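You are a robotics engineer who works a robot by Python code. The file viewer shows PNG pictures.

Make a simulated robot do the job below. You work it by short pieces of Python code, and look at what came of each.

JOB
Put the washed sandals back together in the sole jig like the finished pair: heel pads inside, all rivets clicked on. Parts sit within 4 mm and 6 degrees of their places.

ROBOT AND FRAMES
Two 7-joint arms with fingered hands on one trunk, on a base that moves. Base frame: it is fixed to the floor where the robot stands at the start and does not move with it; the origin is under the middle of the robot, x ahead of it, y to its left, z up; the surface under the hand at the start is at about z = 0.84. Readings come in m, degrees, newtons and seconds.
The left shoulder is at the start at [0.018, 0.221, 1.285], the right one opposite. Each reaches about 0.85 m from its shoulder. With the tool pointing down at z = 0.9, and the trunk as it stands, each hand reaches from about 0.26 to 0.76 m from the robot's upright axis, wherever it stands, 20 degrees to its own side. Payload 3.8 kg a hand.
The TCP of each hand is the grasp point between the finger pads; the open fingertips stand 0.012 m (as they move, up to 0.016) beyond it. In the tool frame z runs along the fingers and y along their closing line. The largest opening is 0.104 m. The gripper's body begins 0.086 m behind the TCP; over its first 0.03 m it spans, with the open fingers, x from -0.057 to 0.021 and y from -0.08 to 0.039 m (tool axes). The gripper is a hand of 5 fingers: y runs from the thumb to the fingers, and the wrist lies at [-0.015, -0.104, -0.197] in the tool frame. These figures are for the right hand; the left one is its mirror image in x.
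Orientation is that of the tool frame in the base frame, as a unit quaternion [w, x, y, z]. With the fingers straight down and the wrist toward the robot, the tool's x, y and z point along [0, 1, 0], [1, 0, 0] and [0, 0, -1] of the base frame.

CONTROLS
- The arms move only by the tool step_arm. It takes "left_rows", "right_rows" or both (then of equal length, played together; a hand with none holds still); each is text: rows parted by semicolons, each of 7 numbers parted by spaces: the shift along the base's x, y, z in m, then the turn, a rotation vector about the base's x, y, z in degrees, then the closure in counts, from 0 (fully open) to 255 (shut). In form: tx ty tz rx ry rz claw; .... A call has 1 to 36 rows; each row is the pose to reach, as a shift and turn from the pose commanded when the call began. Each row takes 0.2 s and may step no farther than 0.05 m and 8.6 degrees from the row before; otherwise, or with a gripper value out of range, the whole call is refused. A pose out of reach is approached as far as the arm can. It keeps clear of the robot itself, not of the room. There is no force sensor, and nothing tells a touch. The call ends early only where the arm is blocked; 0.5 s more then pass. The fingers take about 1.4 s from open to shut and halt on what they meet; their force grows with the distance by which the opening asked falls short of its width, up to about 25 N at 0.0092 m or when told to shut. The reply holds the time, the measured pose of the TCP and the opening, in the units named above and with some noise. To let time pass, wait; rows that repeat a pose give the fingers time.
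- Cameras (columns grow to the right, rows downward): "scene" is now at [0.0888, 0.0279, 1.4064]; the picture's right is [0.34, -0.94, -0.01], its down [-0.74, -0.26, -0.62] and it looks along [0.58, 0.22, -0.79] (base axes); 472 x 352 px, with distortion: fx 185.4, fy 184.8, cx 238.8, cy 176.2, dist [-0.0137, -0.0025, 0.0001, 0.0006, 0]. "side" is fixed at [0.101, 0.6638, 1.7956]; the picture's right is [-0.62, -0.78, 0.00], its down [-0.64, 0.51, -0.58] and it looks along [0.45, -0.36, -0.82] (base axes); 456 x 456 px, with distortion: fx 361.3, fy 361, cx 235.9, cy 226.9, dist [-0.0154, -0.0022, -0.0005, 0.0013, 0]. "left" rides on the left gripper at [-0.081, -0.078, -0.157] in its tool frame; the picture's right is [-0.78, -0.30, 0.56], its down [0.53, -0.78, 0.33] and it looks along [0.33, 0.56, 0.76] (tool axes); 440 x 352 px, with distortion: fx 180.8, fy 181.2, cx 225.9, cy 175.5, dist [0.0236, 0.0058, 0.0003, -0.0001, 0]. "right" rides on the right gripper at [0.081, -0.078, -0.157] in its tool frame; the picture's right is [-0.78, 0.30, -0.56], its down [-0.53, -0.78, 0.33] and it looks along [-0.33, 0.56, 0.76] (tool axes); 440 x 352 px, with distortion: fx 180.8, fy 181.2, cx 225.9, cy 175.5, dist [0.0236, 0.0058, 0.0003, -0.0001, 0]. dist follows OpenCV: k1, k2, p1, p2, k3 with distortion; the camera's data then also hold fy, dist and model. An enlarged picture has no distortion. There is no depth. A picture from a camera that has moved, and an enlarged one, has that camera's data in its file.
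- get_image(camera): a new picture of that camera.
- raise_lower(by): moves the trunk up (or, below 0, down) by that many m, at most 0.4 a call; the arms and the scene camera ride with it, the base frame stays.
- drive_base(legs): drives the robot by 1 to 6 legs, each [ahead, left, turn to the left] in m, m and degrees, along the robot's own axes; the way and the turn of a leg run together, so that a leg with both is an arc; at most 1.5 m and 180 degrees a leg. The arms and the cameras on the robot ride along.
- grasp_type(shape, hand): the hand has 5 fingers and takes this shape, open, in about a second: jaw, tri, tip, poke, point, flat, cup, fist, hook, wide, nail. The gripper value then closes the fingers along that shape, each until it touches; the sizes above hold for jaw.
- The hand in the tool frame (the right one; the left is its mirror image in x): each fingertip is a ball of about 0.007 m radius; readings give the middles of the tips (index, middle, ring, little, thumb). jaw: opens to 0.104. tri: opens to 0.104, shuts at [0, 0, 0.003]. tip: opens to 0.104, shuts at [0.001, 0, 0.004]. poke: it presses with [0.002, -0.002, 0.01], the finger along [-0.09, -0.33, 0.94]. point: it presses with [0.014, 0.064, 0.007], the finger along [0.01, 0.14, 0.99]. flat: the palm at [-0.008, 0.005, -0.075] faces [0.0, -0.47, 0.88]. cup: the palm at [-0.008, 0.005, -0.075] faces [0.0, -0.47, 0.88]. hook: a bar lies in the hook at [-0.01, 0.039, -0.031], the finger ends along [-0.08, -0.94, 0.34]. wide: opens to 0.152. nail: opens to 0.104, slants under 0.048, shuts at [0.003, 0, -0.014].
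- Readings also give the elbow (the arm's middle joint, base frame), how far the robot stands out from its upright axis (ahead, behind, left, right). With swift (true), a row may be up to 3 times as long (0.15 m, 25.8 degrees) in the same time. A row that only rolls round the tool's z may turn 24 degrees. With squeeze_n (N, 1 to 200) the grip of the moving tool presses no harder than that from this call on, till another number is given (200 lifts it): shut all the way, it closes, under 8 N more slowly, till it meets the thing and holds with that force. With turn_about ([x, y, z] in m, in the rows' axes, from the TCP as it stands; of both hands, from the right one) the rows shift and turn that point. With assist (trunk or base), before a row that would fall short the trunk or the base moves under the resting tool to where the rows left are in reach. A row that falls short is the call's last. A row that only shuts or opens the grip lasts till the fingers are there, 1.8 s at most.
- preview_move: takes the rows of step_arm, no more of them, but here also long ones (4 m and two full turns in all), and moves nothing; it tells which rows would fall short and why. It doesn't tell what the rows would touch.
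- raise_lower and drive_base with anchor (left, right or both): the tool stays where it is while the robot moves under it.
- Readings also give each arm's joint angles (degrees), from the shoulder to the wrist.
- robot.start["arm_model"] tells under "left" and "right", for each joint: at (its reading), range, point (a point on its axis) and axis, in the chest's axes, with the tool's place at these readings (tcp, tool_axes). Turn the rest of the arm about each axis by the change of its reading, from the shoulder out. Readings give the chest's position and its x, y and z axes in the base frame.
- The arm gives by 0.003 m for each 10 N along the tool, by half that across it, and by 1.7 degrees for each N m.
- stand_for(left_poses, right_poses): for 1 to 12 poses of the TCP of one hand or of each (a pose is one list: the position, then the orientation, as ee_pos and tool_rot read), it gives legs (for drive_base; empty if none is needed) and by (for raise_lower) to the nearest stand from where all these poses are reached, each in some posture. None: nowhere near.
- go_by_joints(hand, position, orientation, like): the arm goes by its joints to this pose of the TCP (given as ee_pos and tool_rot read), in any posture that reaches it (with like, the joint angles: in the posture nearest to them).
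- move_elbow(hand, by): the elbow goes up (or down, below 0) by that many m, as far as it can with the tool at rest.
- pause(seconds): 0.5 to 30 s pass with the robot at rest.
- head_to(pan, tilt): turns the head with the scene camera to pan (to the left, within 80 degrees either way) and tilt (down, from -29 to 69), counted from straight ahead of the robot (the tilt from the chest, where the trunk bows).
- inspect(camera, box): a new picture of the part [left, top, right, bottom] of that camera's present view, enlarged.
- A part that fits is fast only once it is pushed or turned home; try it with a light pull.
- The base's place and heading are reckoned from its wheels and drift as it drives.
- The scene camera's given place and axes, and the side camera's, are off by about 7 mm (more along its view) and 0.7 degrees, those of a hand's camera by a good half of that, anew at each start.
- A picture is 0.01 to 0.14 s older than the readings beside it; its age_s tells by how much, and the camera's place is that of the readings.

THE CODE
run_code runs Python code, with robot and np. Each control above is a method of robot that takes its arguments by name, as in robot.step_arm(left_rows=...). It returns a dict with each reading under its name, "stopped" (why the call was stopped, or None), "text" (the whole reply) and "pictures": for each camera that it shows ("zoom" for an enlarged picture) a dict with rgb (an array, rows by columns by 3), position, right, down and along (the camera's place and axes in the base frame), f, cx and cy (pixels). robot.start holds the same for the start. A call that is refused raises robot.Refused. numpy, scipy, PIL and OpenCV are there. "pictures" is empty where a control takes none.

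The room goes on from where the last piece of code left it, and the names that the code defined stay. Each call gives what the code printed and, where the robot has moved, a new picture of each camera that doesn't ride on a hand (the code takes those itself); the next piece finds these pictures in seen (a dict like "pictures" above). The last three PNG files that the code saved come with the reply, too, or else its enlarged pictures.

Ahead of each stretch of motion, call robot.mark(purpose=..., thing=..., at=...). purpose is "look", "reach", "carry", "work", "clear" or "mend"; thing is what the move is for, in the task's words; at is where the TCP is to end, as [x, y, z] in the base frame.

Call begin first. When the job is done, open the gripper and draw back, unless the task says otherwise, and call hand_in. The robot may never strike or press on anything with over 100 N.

Request:
begin()

```text
The code runs in /workdir/runs/start0.
t: 0.0
left_ee_pos: [0.4826, 0.3226, 1.1116]
left_tool_rot: [0.0, 0.707, 0.707, 0.001]
left_grip_width: 0.1036
left_shape: jaw
left_fingertips: [[-0.0064, 0.0581, 0.0024], [0.0116, 0.0592, 0.0041], [0.0278, 0.0596, 0.0007], [0.0428, 0.0572, -0.0194], [0.0009, -0.0586, 0.0025]]
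left_joint angles: [26.0, 37.8, 2.5, 116.5, 38.0, -99.9, 14.2]
left_elbow: [0.1408, 0.4008, 1.0869]
right_ee_pos: [0.477, -0.0742, 1.1306]
right_tool_rot: [0.0, 0.708, 0.707, 0.0]
right_grip_width: 0.1039
right_shape: jaw
right_fingertips: [[0.0071, 0.0588, 0.003], [-0.011, 0.0591, 0.0038], [-0.0277, 0.0591, 0.0004], [-0.0435, 0.0568, -0.019], [0.0003, -0.0592, 0.0029]]
right_joint angles: [39.5, 3.6, -25.0, 115.8, 4.0, -115.0, 26.7]
right_elbow: [0.2201, -0.2245, 1.0698]
trunk travel left (down, up): [-0.357, 0.1]
robot x, y, heading: [0.0004, 0.0007, 0.1]
stands out: [0.557, 0.316, 0.474, 0.307]
chest position: [-0.0226, 0.0004, 1.286]
chest axes: [[0.9996, 0.0, -0.0279], [0.0, 1.0, -0.0001], [0.0279, 0.0001, 0.9996]]
head pan, tilt: [19.9, 50.3]
at 0 s; pictures: scene, side
```

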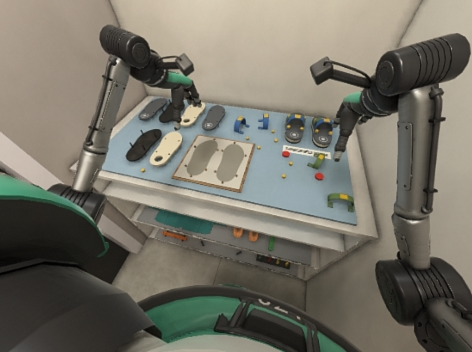

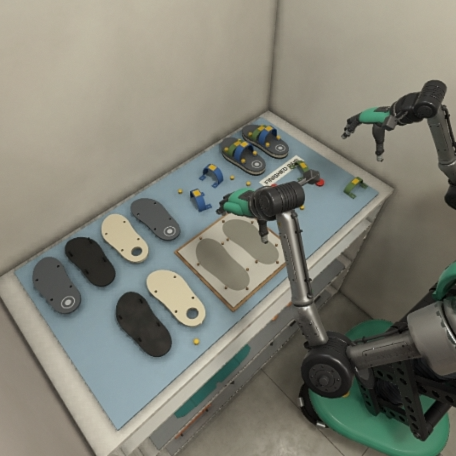

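```python
from PIL import Image
import cv2, json
print(robot.start.keys())
def save(pic, name, scale=1):
    im = Image.fromarray(pic['rgb'])
    if scale!=1: im = im.resize((int(im.width*scale), int(im.height*scale)), Image.LANCZOS)
    im.save(name)
r = robot.inspect(camera='side', box=[20,180,230,390])
print(r['text'])
print({k:(v if k!='rgb' else v.shape) for k,v in r['pictures']['zoom'].items()})
z1=r['pictures']['zoom']
r = robot.inspect(camera='side', box=[200,90,380,270]); z2=r['pictures']['zoom']
r = robot.inspect(camera='side', box=[160,180,300,320]); z3=r['pictures']['zoom']
save(z1,'a.png');save(z2,'b.png');save(z3,'c.png')
print({k:(v if k!='rgb' else v.shape) for k,v in robot.start['pictures']['scene'].items()})
```

```text
dict_keys(['stopped', 'text', 't', 'left_ee_pos', 'left_tool_rot', 'left_grip_width', 'left_shape', 'left_fingertips', 'left_joint angles', 'left_elbow', 'right_ee_pos', 'right_tool_rot', 'right_grip_width', 'right_shape', 'right_fingertips', 'right_joint angles', 'right_elbow', 'trunk travel left (down, up)', 'robot x, y, heading', 'stands out', 'chest position', 'chest axes', 'head pan, tilt', 'pictures', 'arm_model'])
2.14 times; it has an f, cx and cy of its own
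{'position': array([0.101 , 0.6638, 1.7956]), 'right': array([-0.6232, -0.7821,  0.    ]), 'down': array([-0.6378,  0.5082, -0.5787]), 'along': array([ 0.4526, -0.3607, -0.8155]), 'f': 774.2, 'cx': 468.5, 'cy': 101.5, 'age_s': 0.095, 'rgb': (456, 456, 3)}
{'position': array([0.0888, 0.0279, 1.4064]), 'right': array([ 0.3396, -0.9405, -0.0094]), 'down': array([-0.741 , -0.2613, -0.6185]), 'along': array([ 0.5793,  0.217 , -0.7857]), 'f': 185.4, 'cx': 238.8, 'cy': 176.2, 'fy': 184.8, 'dist': array([-0.0137, -0.0025,  0.0001,  0.0006,  0.    ]), 'model': 'radial', 'age_s': 0.025, 'rgb': (352, 472, 3)}
at 0 s; pictures: a.png, b.png, c.png
```

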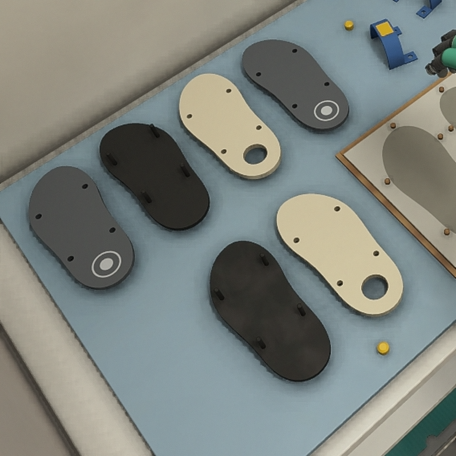

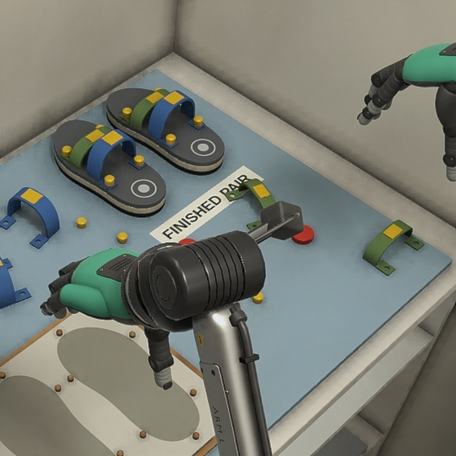

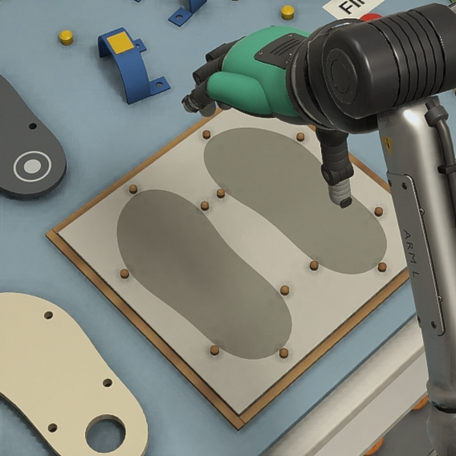

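```python
def zoom(cam, box):
    return robot.inspect(camera=cam, box=list(box))['pictures']['zoom']
s1=zoom('scene',[110,85,240,185]); s2=zoom('scene',[220,95,370,225]); s3=zoom('scene',[165,120,265,205])
save(s1,'a.png',2);save(s2,'b.png',2);save(s3,'c.png',2)
print(s1['rgb'].shape)
```

```text
(351, 472, 3)
at 0 s; pictures: a.png, b.png, c.png
```

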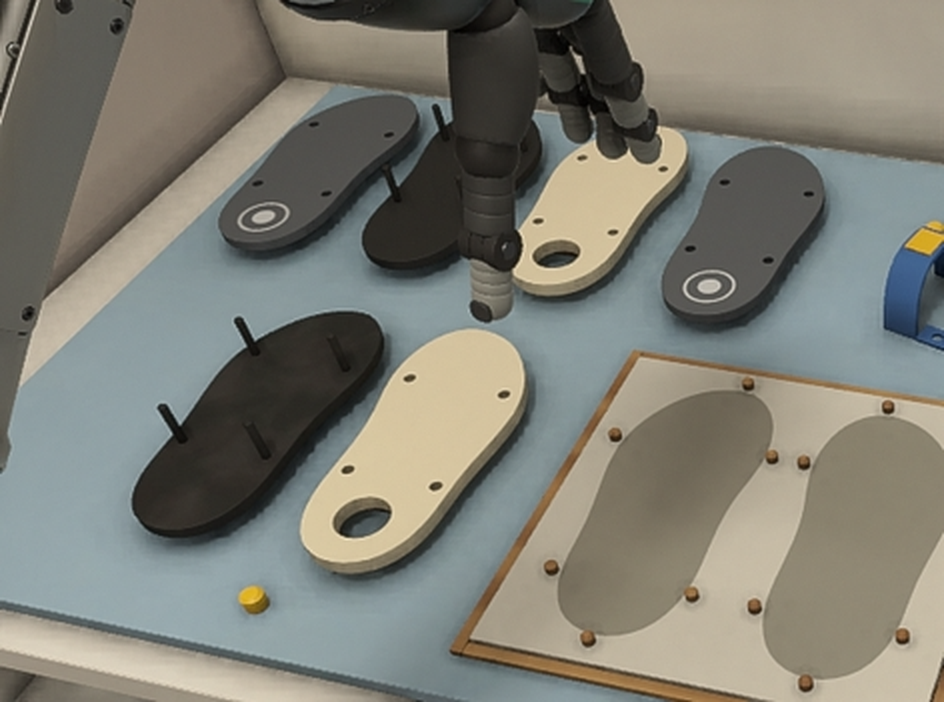

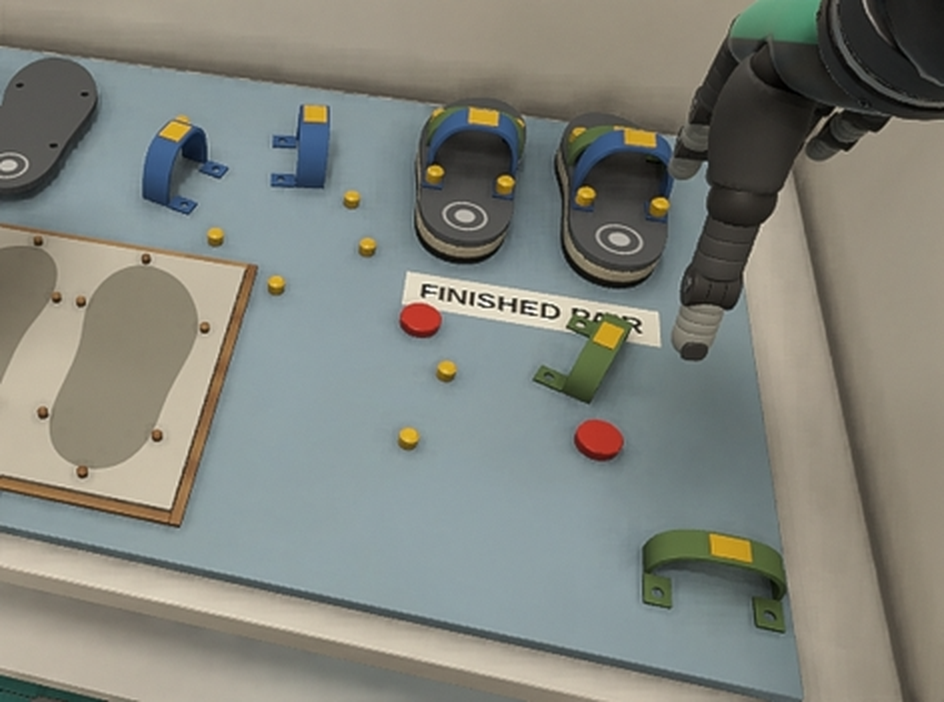

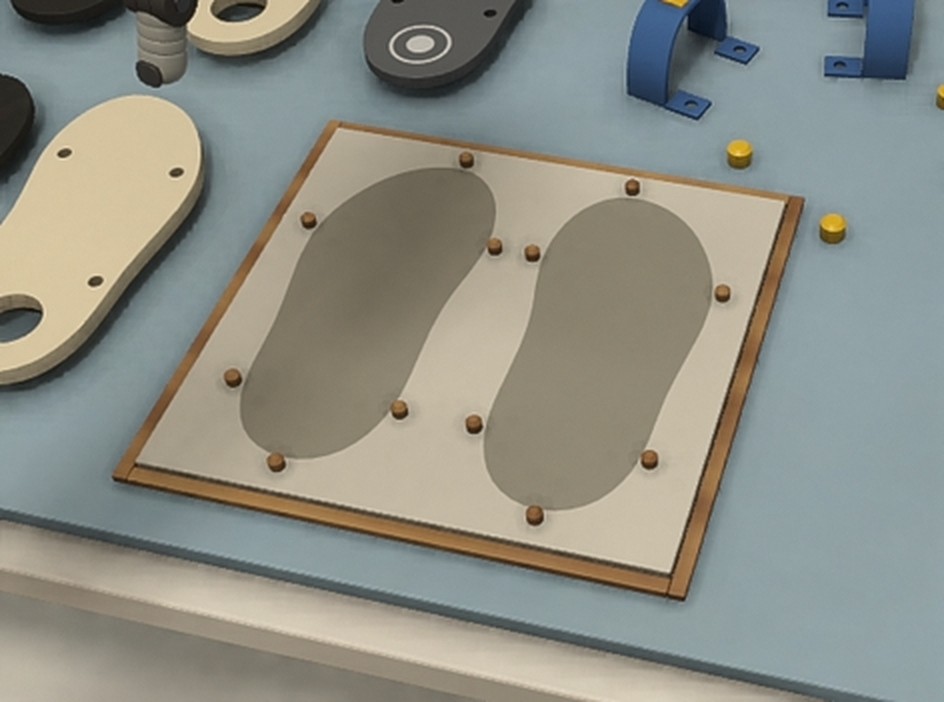

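```python
L0=robot.get_image(camera='left')['pictures']['left']; R0=robot.get_image(camera='right')['pictures']['right']
save(L0,'a.png',2);save(R0,'b.png',2)
f1=zoom('side',[215,115,295,195]); save(f1,'c.png',2)
for p in (L0,R0): print({k:(v if k!='rgb' else v.shape) for k,v in p.items()})
print(json.dumps(robot.start['arm_model'],default=lambda x:np.array(x).tolist()))
```

```text
{'position': array([0.4024, 0.2415, 1.2682]), 'right': array([-0.2977, -0.776 , -0.5559]), 'down': array([-0.7769,  0.5353, -0.3312]), 'along': array([ 0.5547,  0.3333, -0.7624]), 'f': 180.8, 'cx': 225.9, 'cy': 175.5, 'fy': 181.2, 'dist': array([ 0.0236,  0.0058,  0.0003, -0.0001,  0.    ]), 'model': 'radial', 'age_s': 0.016, 'rgb': (352, 440, 3)}
{'position': array([0.3993, 0.0064, 1.288 ]), 'right': array([ 0.2961, -0.7755,  0.5575]), 'down': array([-0.7768, -0.5352, -0.3319]), 'along': array([ 0.5558, -0.3348, -0.7609]), 'f': 180.8, 'cx': 225.9, 'cy': 175.5, 'fy': 181.2, 'dist': array([ 0.0236,  0.0058,  0.0003, -0.0001,  0.    ]), 'model': 'radial', 'age_s': 0.017, 'rgb': (352, 440, 3)}
{"left": {"at": [25.99, 37.75, 2.51, 116.51, 38.0, -99.95, 14.24], "range": [[-66.0, 170.0], [-23.0, 147.0], [-147.0, 147.0], [2.0, 144.0], [-164.0, 164.0], [-115.0, 115.0], [-172.0, 172.0]], "point": [[0.0398, 0.152, 0.0003], [0.0397, 0.221, 0.0003], [0.0701, 0.2746, -0.062], [0.1672, 0.4008, -0.1936], [0.255, 0.3921, -0.1296], [0.3974, 0.338, 0.0334], [0.4317, 0.338, -0.0096]], "axis": [[0.0, -1.0, -0.0001], [0.8988, 0.0, 0.4384], [-0.3466, -0.6123, 0.7106], [0.3075, -0.7899, -0.5306], [-0.6383, 0.2424, -0.7306], [-0.1922, -0.9693, -0.1536], [-0.6239, -0.0001, 0.7815]], "slides": [false, false, false, false, false, false, false], "tcp": [0.5073, 0.323, -0.1609], "tool_axes": [[0.0, 1.0, 0.0001], [0.9996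, 0.0, 0.028], [0.028, 0.0001, -0.9996]]}, "right": {"at": [39.52, 3.6, -25.0, 115.75, 4.03, -115.03, 26.71], "range": [[-66.0, 170.0], [-23.0, 147.0], [-147.0, 147.0], [2.0, 144.0], [-164.0, 164.0], [-115.0, 115.0], [-172.0, 172.0]], "point": [[0.0398, -0.1522, 0.0002], [0.0398, -0.2212, 0.0002], [0.0954, -0.2267, -0.0672], [0.2464, -0.227, -0.2081], [0.3112, -0.1806, -0.1338], [0.3935, -0.0897, 0.0526], [0.4278, -0.0898, 0.0096]], "axis": [[0.0, -1.0, -0.0001], [-0.7713, 0.0, -0.6364], [0.6352, -0.0627, -0.7698], [0.2898, -0.9045, 0.3128], [0.3688, 0.4071, 0.8356], [0.3512, -0.8934, 0.2803], [0.6237, -0.0001, -0.7817]], "slides": [false, false, false, false, false, false, false], "tcp": [0.5034, -0.0748, -0.1417], "tool_axes": [[0.0002, 1.0, 0.0001], [0.9996, -0.0002, 0.0277], [0.0277, 0.0001, -0.9996]]}}
at 0 s; pictures: a.png, b.png, c.png
```

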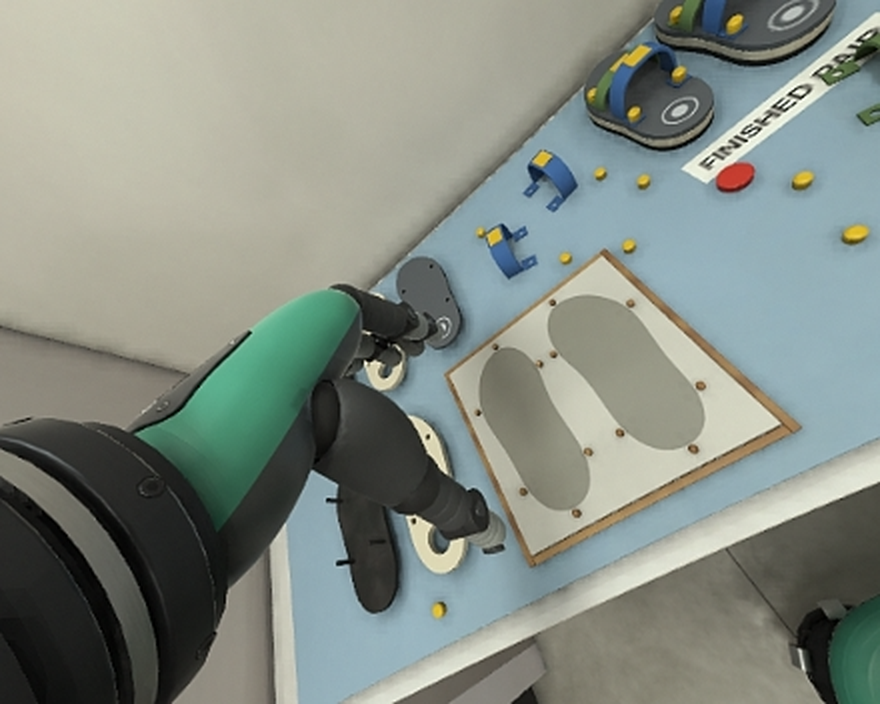

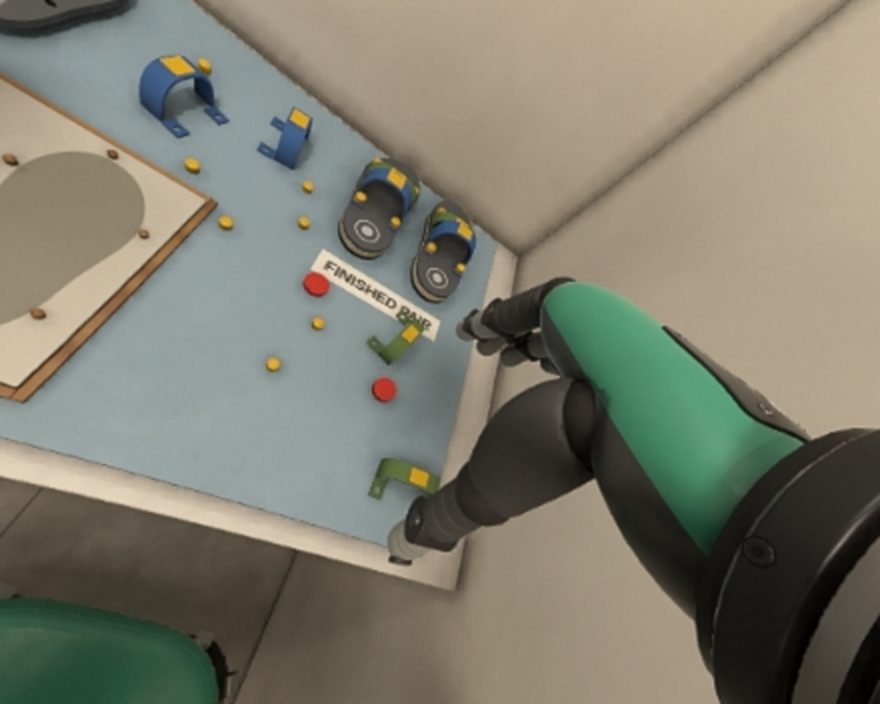

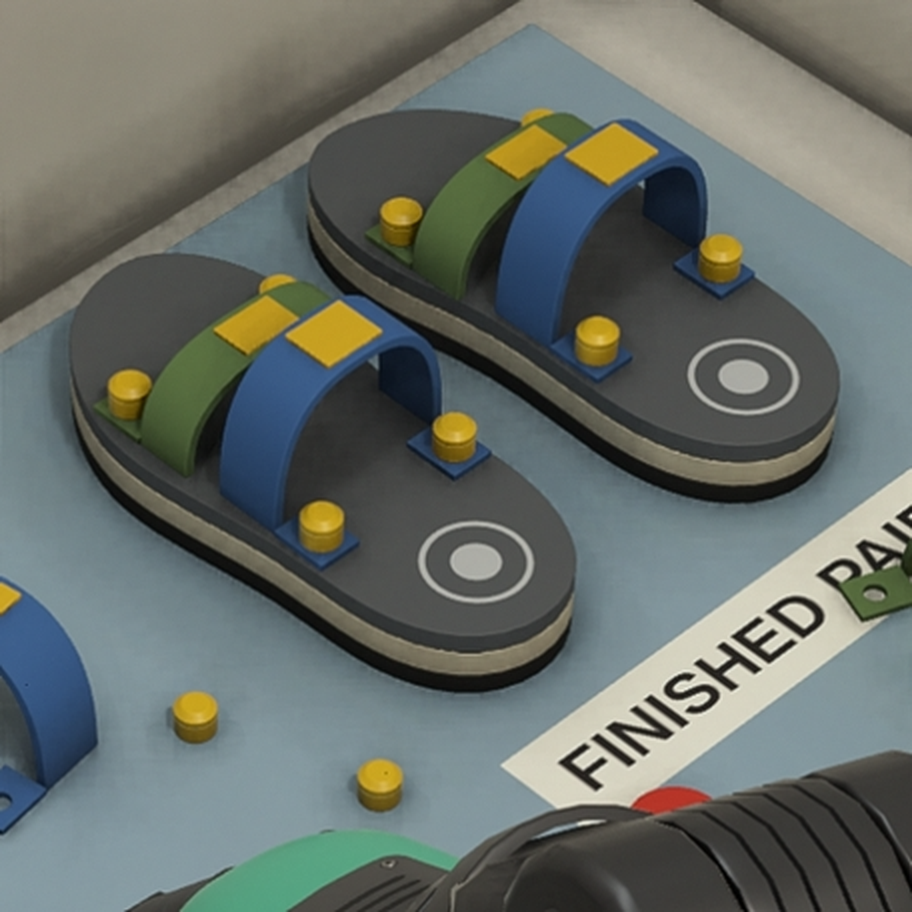

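```python
import time, pickle, os
print(os.getcwd())
t0=time.time()
for cam,box in (('scene',[200,130,278,188]),('side',[200,200,276,276]),('left',[250,150,323,208]),('left',[250,150,280,180])):
    r=robot.inspect(camera=cam, box=box); p=r['pictures']['zoom']
    print(r['text'],{k:(v if k!='rgb' else v.shape) for k,v in p.items()})
print(time.time()-t0)
print([a for a in dir(robot) if not a.startswith('_')])
```

```text
/workdir/runs/start0
6.02 times; it has an f, cx and cy of its own {'position': array([0.0888, 0.0279, 1.4064]), 'right': array([ 0.3396, -0.9405, -0.0094]), 'down': array([-0.741 , -0.2613, -0.6185]), 'along': array([ 0.5793,  0.217 , -0.7857]), 'f': 1116.0, 'cx': 234.9, 'cy': 279.4, 'age_s': 0.025, 'rgb': (351, 472, 3)}
5.99 times; it has an f, cx and cy of its own {'position': array([0.101 , 0.6638, 1.7956]), 'right': array([-0.6232, -0.7821,  0.    ]), 'down': array([-0.6378,  0.5082, -0.5787]), 'along': array([ 0.4526, -0.3607, -0.8155]), 'f': 2163.8, 'cx': 215.4, 'cy': 161.4, 'age_s': 0.095, 'rgb': (456, 456, 3)}
6.06 times; it has an f, cx and cy of its own {'position': array([0.4024, 0.2415, 1.2682]), 'right': array([-0.2977, -0.776 , -0.5559]), 'down': array([-0.7769,  0.5353, -0.3312]), 'along': array([ 0.5547,  0.3333, -0.7624]), 'f': 1096.1, 'cx': -145.6, 'cy': 154.1, 'age_s': 0.016, 'rgb': (351, 440, 3)}
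11.73 times; it has an f, cx and cy of its own {'position': array([0.4024, 0.2415, 1.2682]), 'right': array([-0.2977, -0.776 , -0.5559]), 'down': array([-0.7769,  0.5353, -0.3312]), 'along': array([ 0.5547,  0.3333, -0.7624]), 'f': 2120.5, 'cx': -238.3, 'cy': 298.3, 'age_s': 0.016, 'rgb': (351, 440, 3)}
1.3870651721954346
['Refused', 'start']
at 0 s; pictures: 012_zoom.png, 013_zoom.png, 014_zoom.png
```

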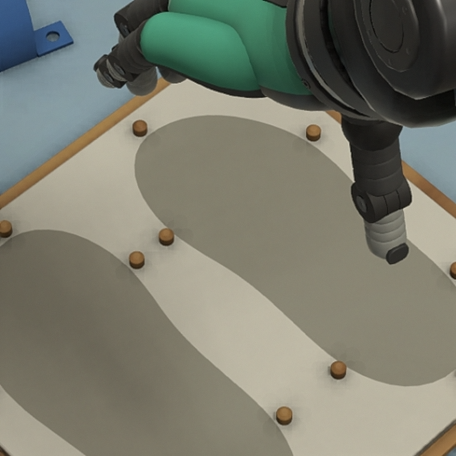

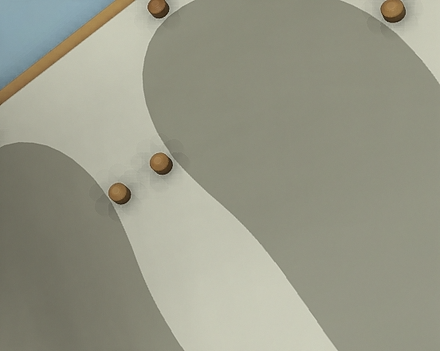

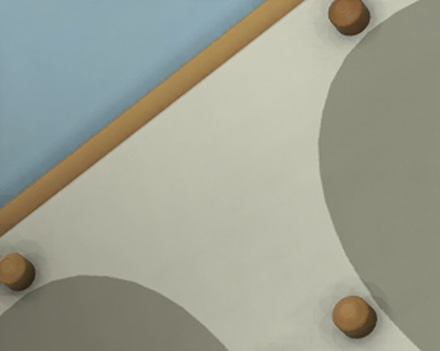

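```python
lib = r'''
import numpy as np, cv2, pickle, time
from PIL import Image, ImageDraw
from scipy.spatial.transform import Rotation as Rot
from scipy.optimize import least_squares
SIZE={'scene':(472,352),'side':(456,456),'left':(440,352),'right':(440,352)}
F0={'scene':185.4,'side':361.3,'left':180.8,'right':180.8}
C0={'scene':(238.8,176.2),'side':(235.9,226.9),'left':(225.9,175.5),'right':(225.9,175.5)}
def q2R(q):
    q=np.asarray(q,float); return Rot.from_quat([q[1],q[2],q[3],q[0]]).as_matrix()
def R2q(R):
    q=Rot.from_matrix(R).as_quat(); q=np.array([q[3],q[0],q[1],q[2]]); return q if q[np.argmax(abs(q))]>0 else -q
def mosaic(robot,cam,box,k=6.0,ov=4):
    """stitch enlarged pictures into one pinhole picture"""
    W,H=SIZE[cam]; tw,th=W/k,H/k
    l,t,r,b=box; l=max(l,0);t=max(t,0);r=min(r,W);b=min(b,H)
    tw=int(round(tw)); th=int(round(th))
    def st(a,bb,w,M):
        if bb-a<=w:
            c=int(round((a+bb-w)/2)); return [min(max(c,0),M-w)]
        n=int(np.ceil((bb-a-w)/(w-ov)))+1
        return [int(round(x)) for x in np.linspace(a,bb-w,n)]
    tiles=[];rs=[]
    for y in st(t,b,th,H):
        for x in st(l,r,tw,W):
            rr=robot.inspect(camera=cam,box=[x,y,x+tw,y+th]); tiles.append(rr['pictures']['zoom']); rs.append(rr)
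    f=F0[cam]*k
    ext=np.array([[(-p['cx'])/p['f'],(-p['cy'])/p['f'],(p['rgb'].shape[1]-1-p['cx'])/p['f'],(p['rgb'].shape[0]-1-p['cy'])/p['f']] for p in tiles])
    x0,y0=ext[:,0].min(),ext[:,1].min(); x1,y1=ext[:,2].max(),ext[:,3].max()
    cx,cy=-x0*f,-y0*f; Wd,Hd=int((x1-x0)*f)+1,int((y1-y0)*f)+1
    acc=np.zeros((Hd,Wd,3),np.float32); wt=np.zeros((Hd,Wd),np.float32)
    for p in tiles:
        s=f/p['f']; M=np.array([[s,0,cx-s*p['cx']],[0,s,cy-s*p['cy']]])
        h,w=p['rgb'].shape[:2]
        wx=np.minimum(np.arange(w)+.01,w-1-np.arange(w)+.01); wy=np.minimum(np.arange(h)+.01,h-1-np.arange(h)+.01)
        wm=(np.minimum(np.minimum.outer(wy,wx),12)**2).astype(np.float32)
        a=cv2.warpAffine(p['rgb'].astype(np.float32),M,(Wd,Hd),flags=cv2.INTER_CUBIC,borderMode=cv2.BORDER_REPLICATE)
        ww=cv2.warpAffine(wm,M,(Wd,Hd),flags=cv2.INTER_LINEAR)
        acc+=a*ww[...,None]; wt+=ww
    img=np.clip(acc/np.maximum(wt,1e-6)[...,None],0,255).astype(np.uint8)
    out={'rgb':img,'f':f,'cx':cx,'cy':cy,'cam':cam}
    for kk in ('position','right','down','along'): out[kk]=np.mean([p[kk] for p in tiles],0)
    out['nt']=len(tiles)
    out['reads']={kk:v for kk,v in rs[-1].items() if kk not in('pictures',)}
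    return out
def save(pic,name,scale=1):
    a=pic['rgb'] if isinstance(pic,dict) else pic
    im=Image.fromarray(a)
    if scale!=1: im=im.resize((int(im.width*scale),int(im.height*scale)),Image.LANCZOS)
    im.save(name)
'''
open('/workdir/lib0.py','w').write(lib); exec(lib)
t0=time.time()
M={}
M['side0']=mosaic(robot,'side',[15,105,385,365])
print(time.time()-t0)
M['scene0']=mosaic(robot,'scene',[110,85,365,230])
print(time.time()-t0)
save(M['side0'],'side0.png'); save(M['scene0'],'scene0.png')
for k,v in M.items(): print(k,{kk:(vv if kk!='rgb' else vv.shape) for kk,vv in v.items()})
```

```text
20.88906216621399
26.38658308982849
side0 {'rgb': (1581, 2239, 3), 'f': 2167.8, 'cx': np.float64(1341.1218106995887), 'cy': np.float64(740.7784018501912), 'cam': 'side', 'position': array([0.101 , 0.6638, 1.7956]), 'right': array([-0.6232, -0.7821,  0.    ]), 'down': array([-0.6378,  0.5082, -0.5787]), 'along': array([ 0.4526, -0.3607, -0.8155]), 'nt': 24, 'reads': {'stopped': None, 'text': '5.95 times; it has an f, cx and cy of its own', '5.95 times; it has an f, cx and cy of its own': ''}}
scene0 {'rgb': (883, 1551, 3), 'f': 1112.4, 'cx': np.float64(784.6466592427619), 'cy': np.float64(556.0967706013364), 'cam': 'scene', 'position': array([0.0888, 0.0279, 1.4064]), 'right': array([ 0.3396, -0.9405, -0.0094]), 'down': array([-0.741 , -0.2613, -0.6185]), 'along': array([ 0.5793,  0.217 , -0.7857]), 'nt': 12, 'reads': {'stopped': None, 'text': '5.88 times; it has an f, cx and cy of its own', '5.88 times; it has an f, cx and cy of its own': ''}}
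at 0 s; pictures: scene0.png
```

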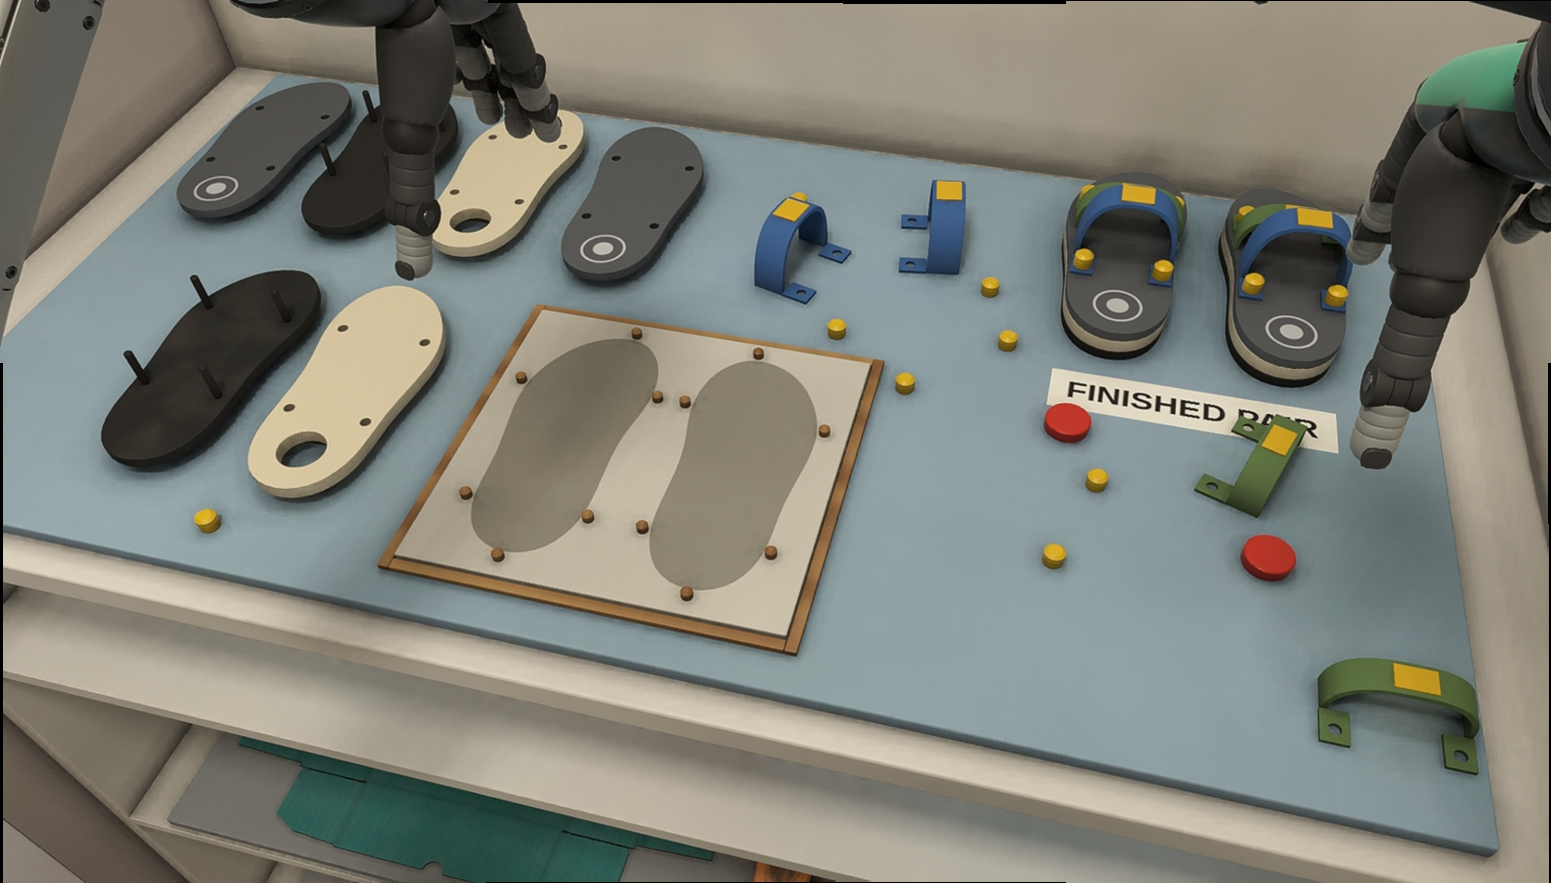

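View /workdir/runs/start0/side0.png

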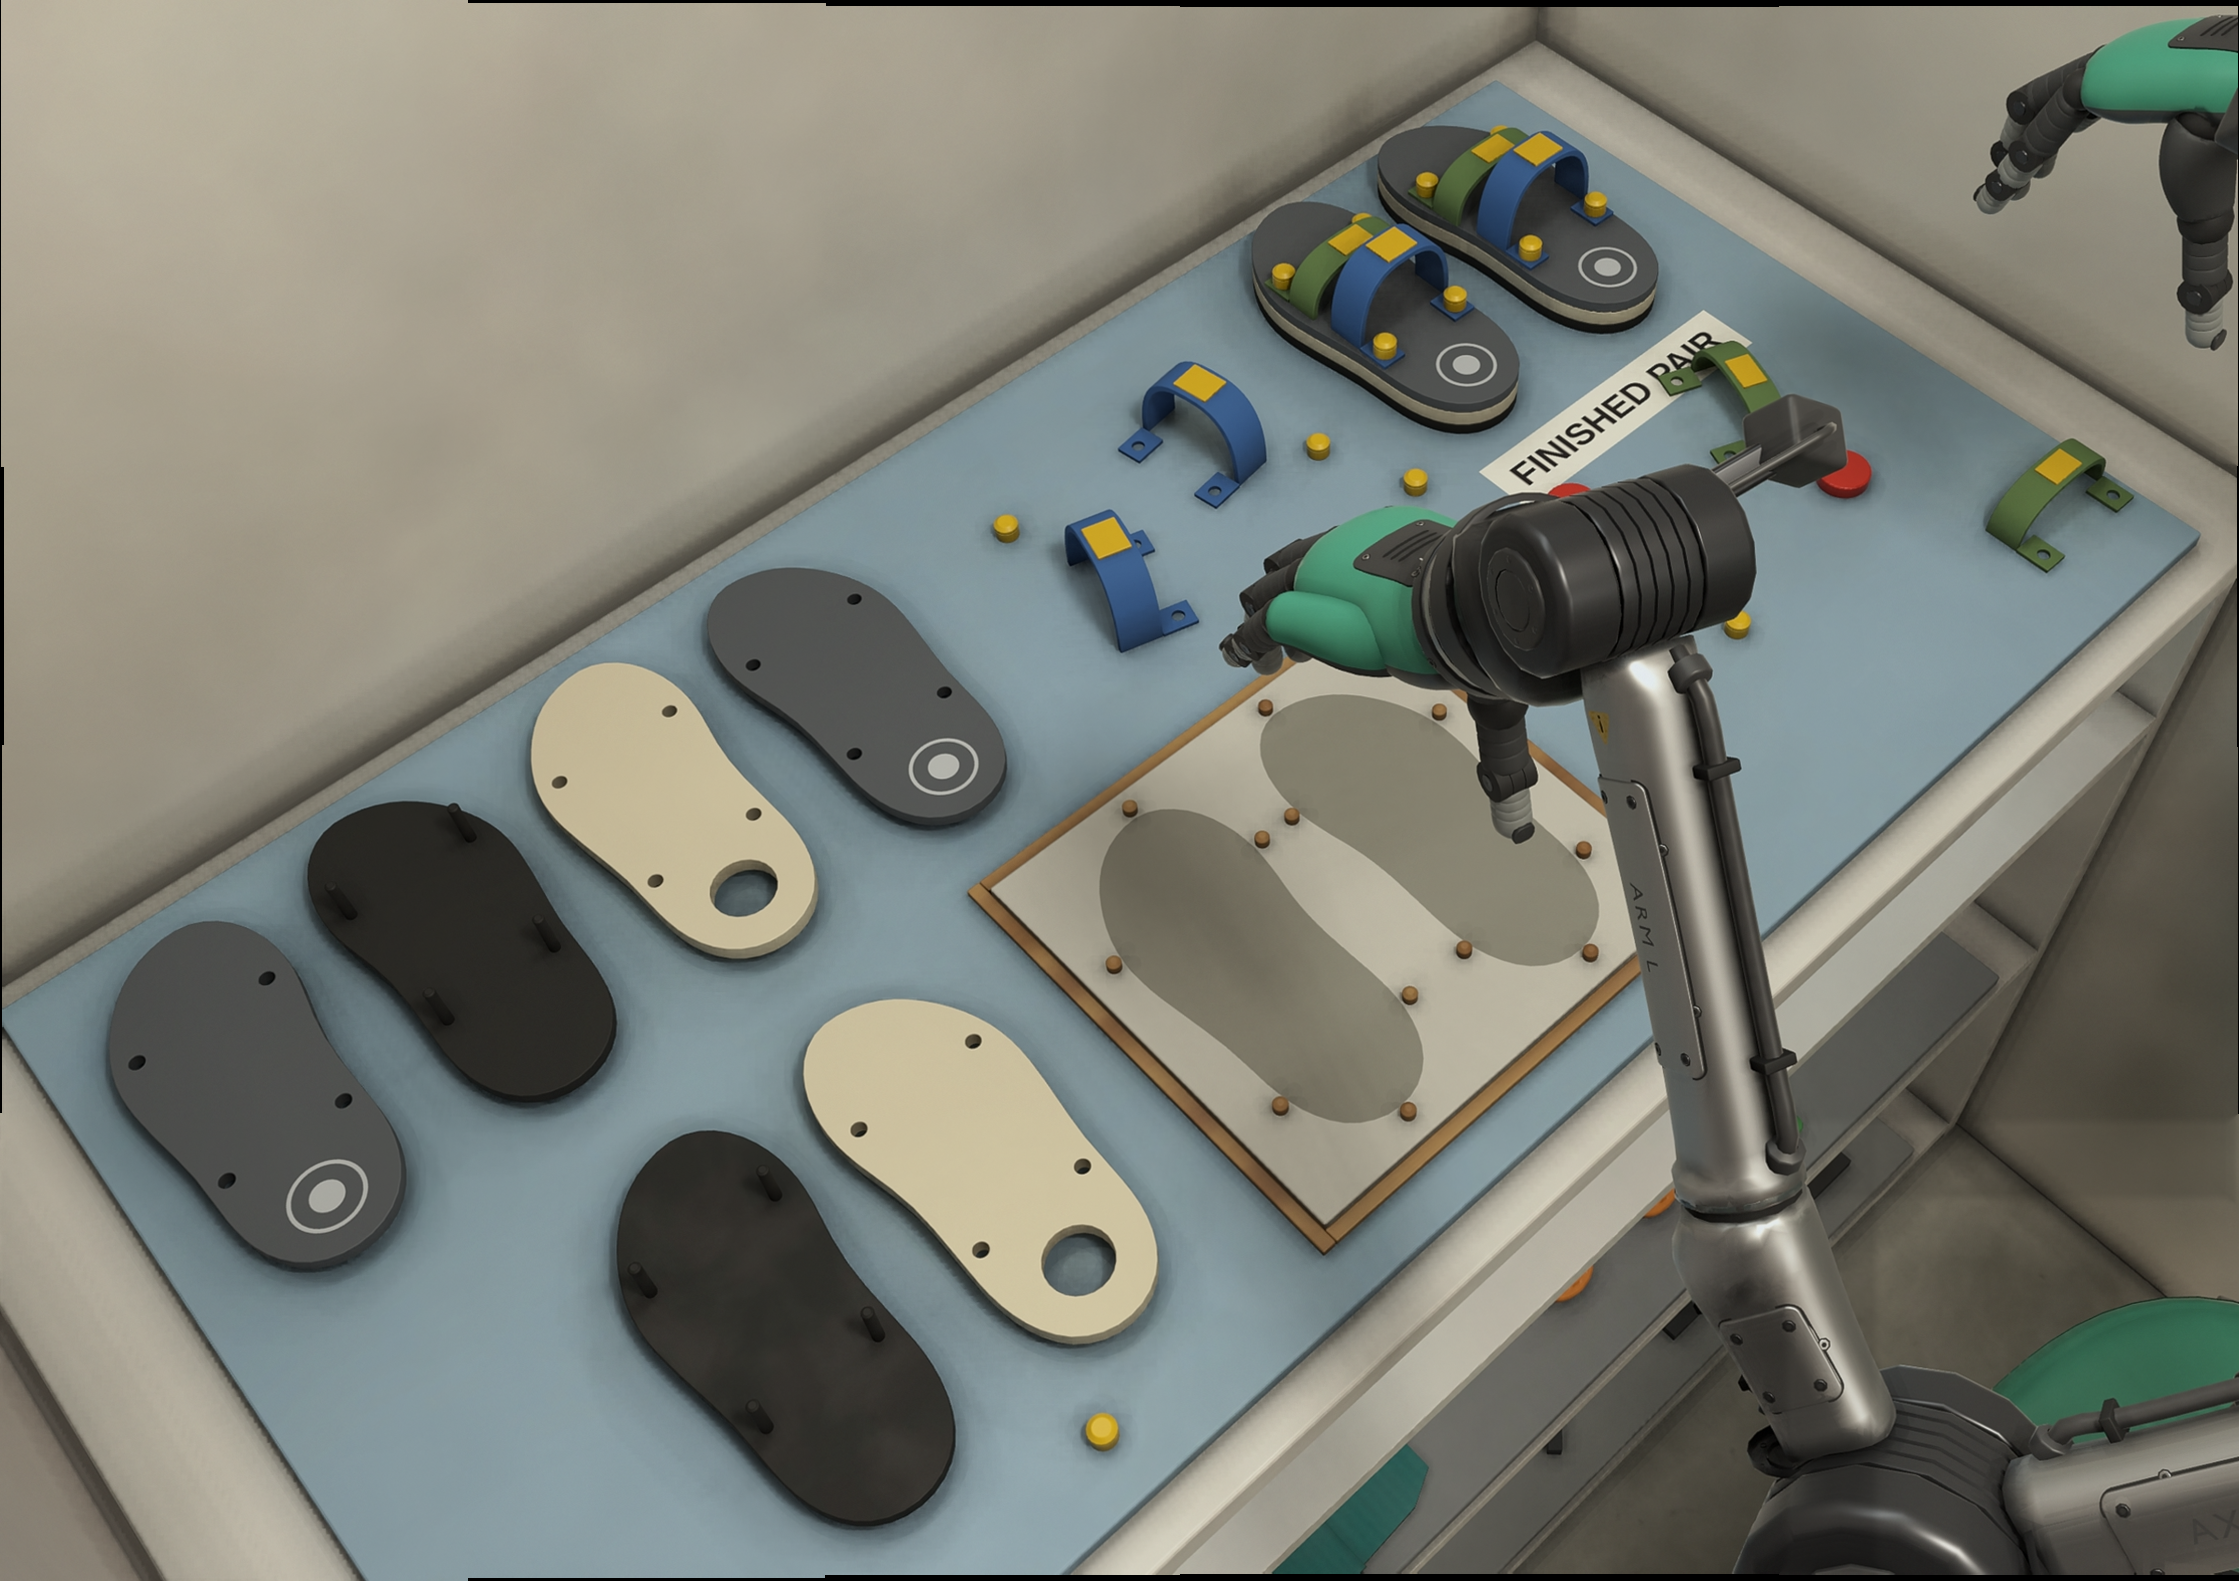

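```python
M['left0']=mosaic(robot,'left',[160,0,440,320])
M['right0']=mosaic(robot,'right',[0,0,250,260])
save(M['left0'],'left0.png',0.75); save(M['right0'],'right0.png',0.9)
for k in ('left0','right0'): print(k,{kk:(vv if kk!='rgb' else vv.shape) for kk,vv in M[k].items()})
pickle.dump(M,open('/workdir/M0.pkl','wb'))
```

```text
left0 {'rgb': (1881, 1648, 3), 'f': 1084.8000000000002, 'cx': np.float64(397.0819160787227), 'cy': np.float64(1028.8217273221076), 'cam': 'left', 'position': array([0.4024, 0.2415, 1.2682]), 'right': array([-0.2977, -0.776 , -0.5559]), 'down': array([-0.7769,  0.5353, -0.3312]), 'along': array([ 0.5547,  0.3333, -0.7624]), 'nt': 24, 'reads': {'stopped': None, 'text': '6.06 times; it has an f, cx and cy of its own', '6.06 times; it has an f, cx and cy of its own': ''}}
right0 {'rgb': (1533, 1443, 3), 'f': 1084.8000000000002, 'cx': np.float64(1296.3811545146832), 'cy': np.float64(1029.880892759935), 'cam': 'right', 'position': array([0.3993, 0.0064, 1.288 ]), 'right': array([ 0.2961, -0.7755,  0.5575]), 'down': array([-0.7768, -0.5352, -0.3319]), 'along': array([ 0.5558, -0.3348, -0.7609]), 'nt': 20, 'reads': {'stopped': None, 'text': '6.00 times; it has an f, cx and cy of its own', '6.00 times; it has an f, cx and cy of its own': ''}}
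at 0 s; pictures: left0.png, right0.png
```

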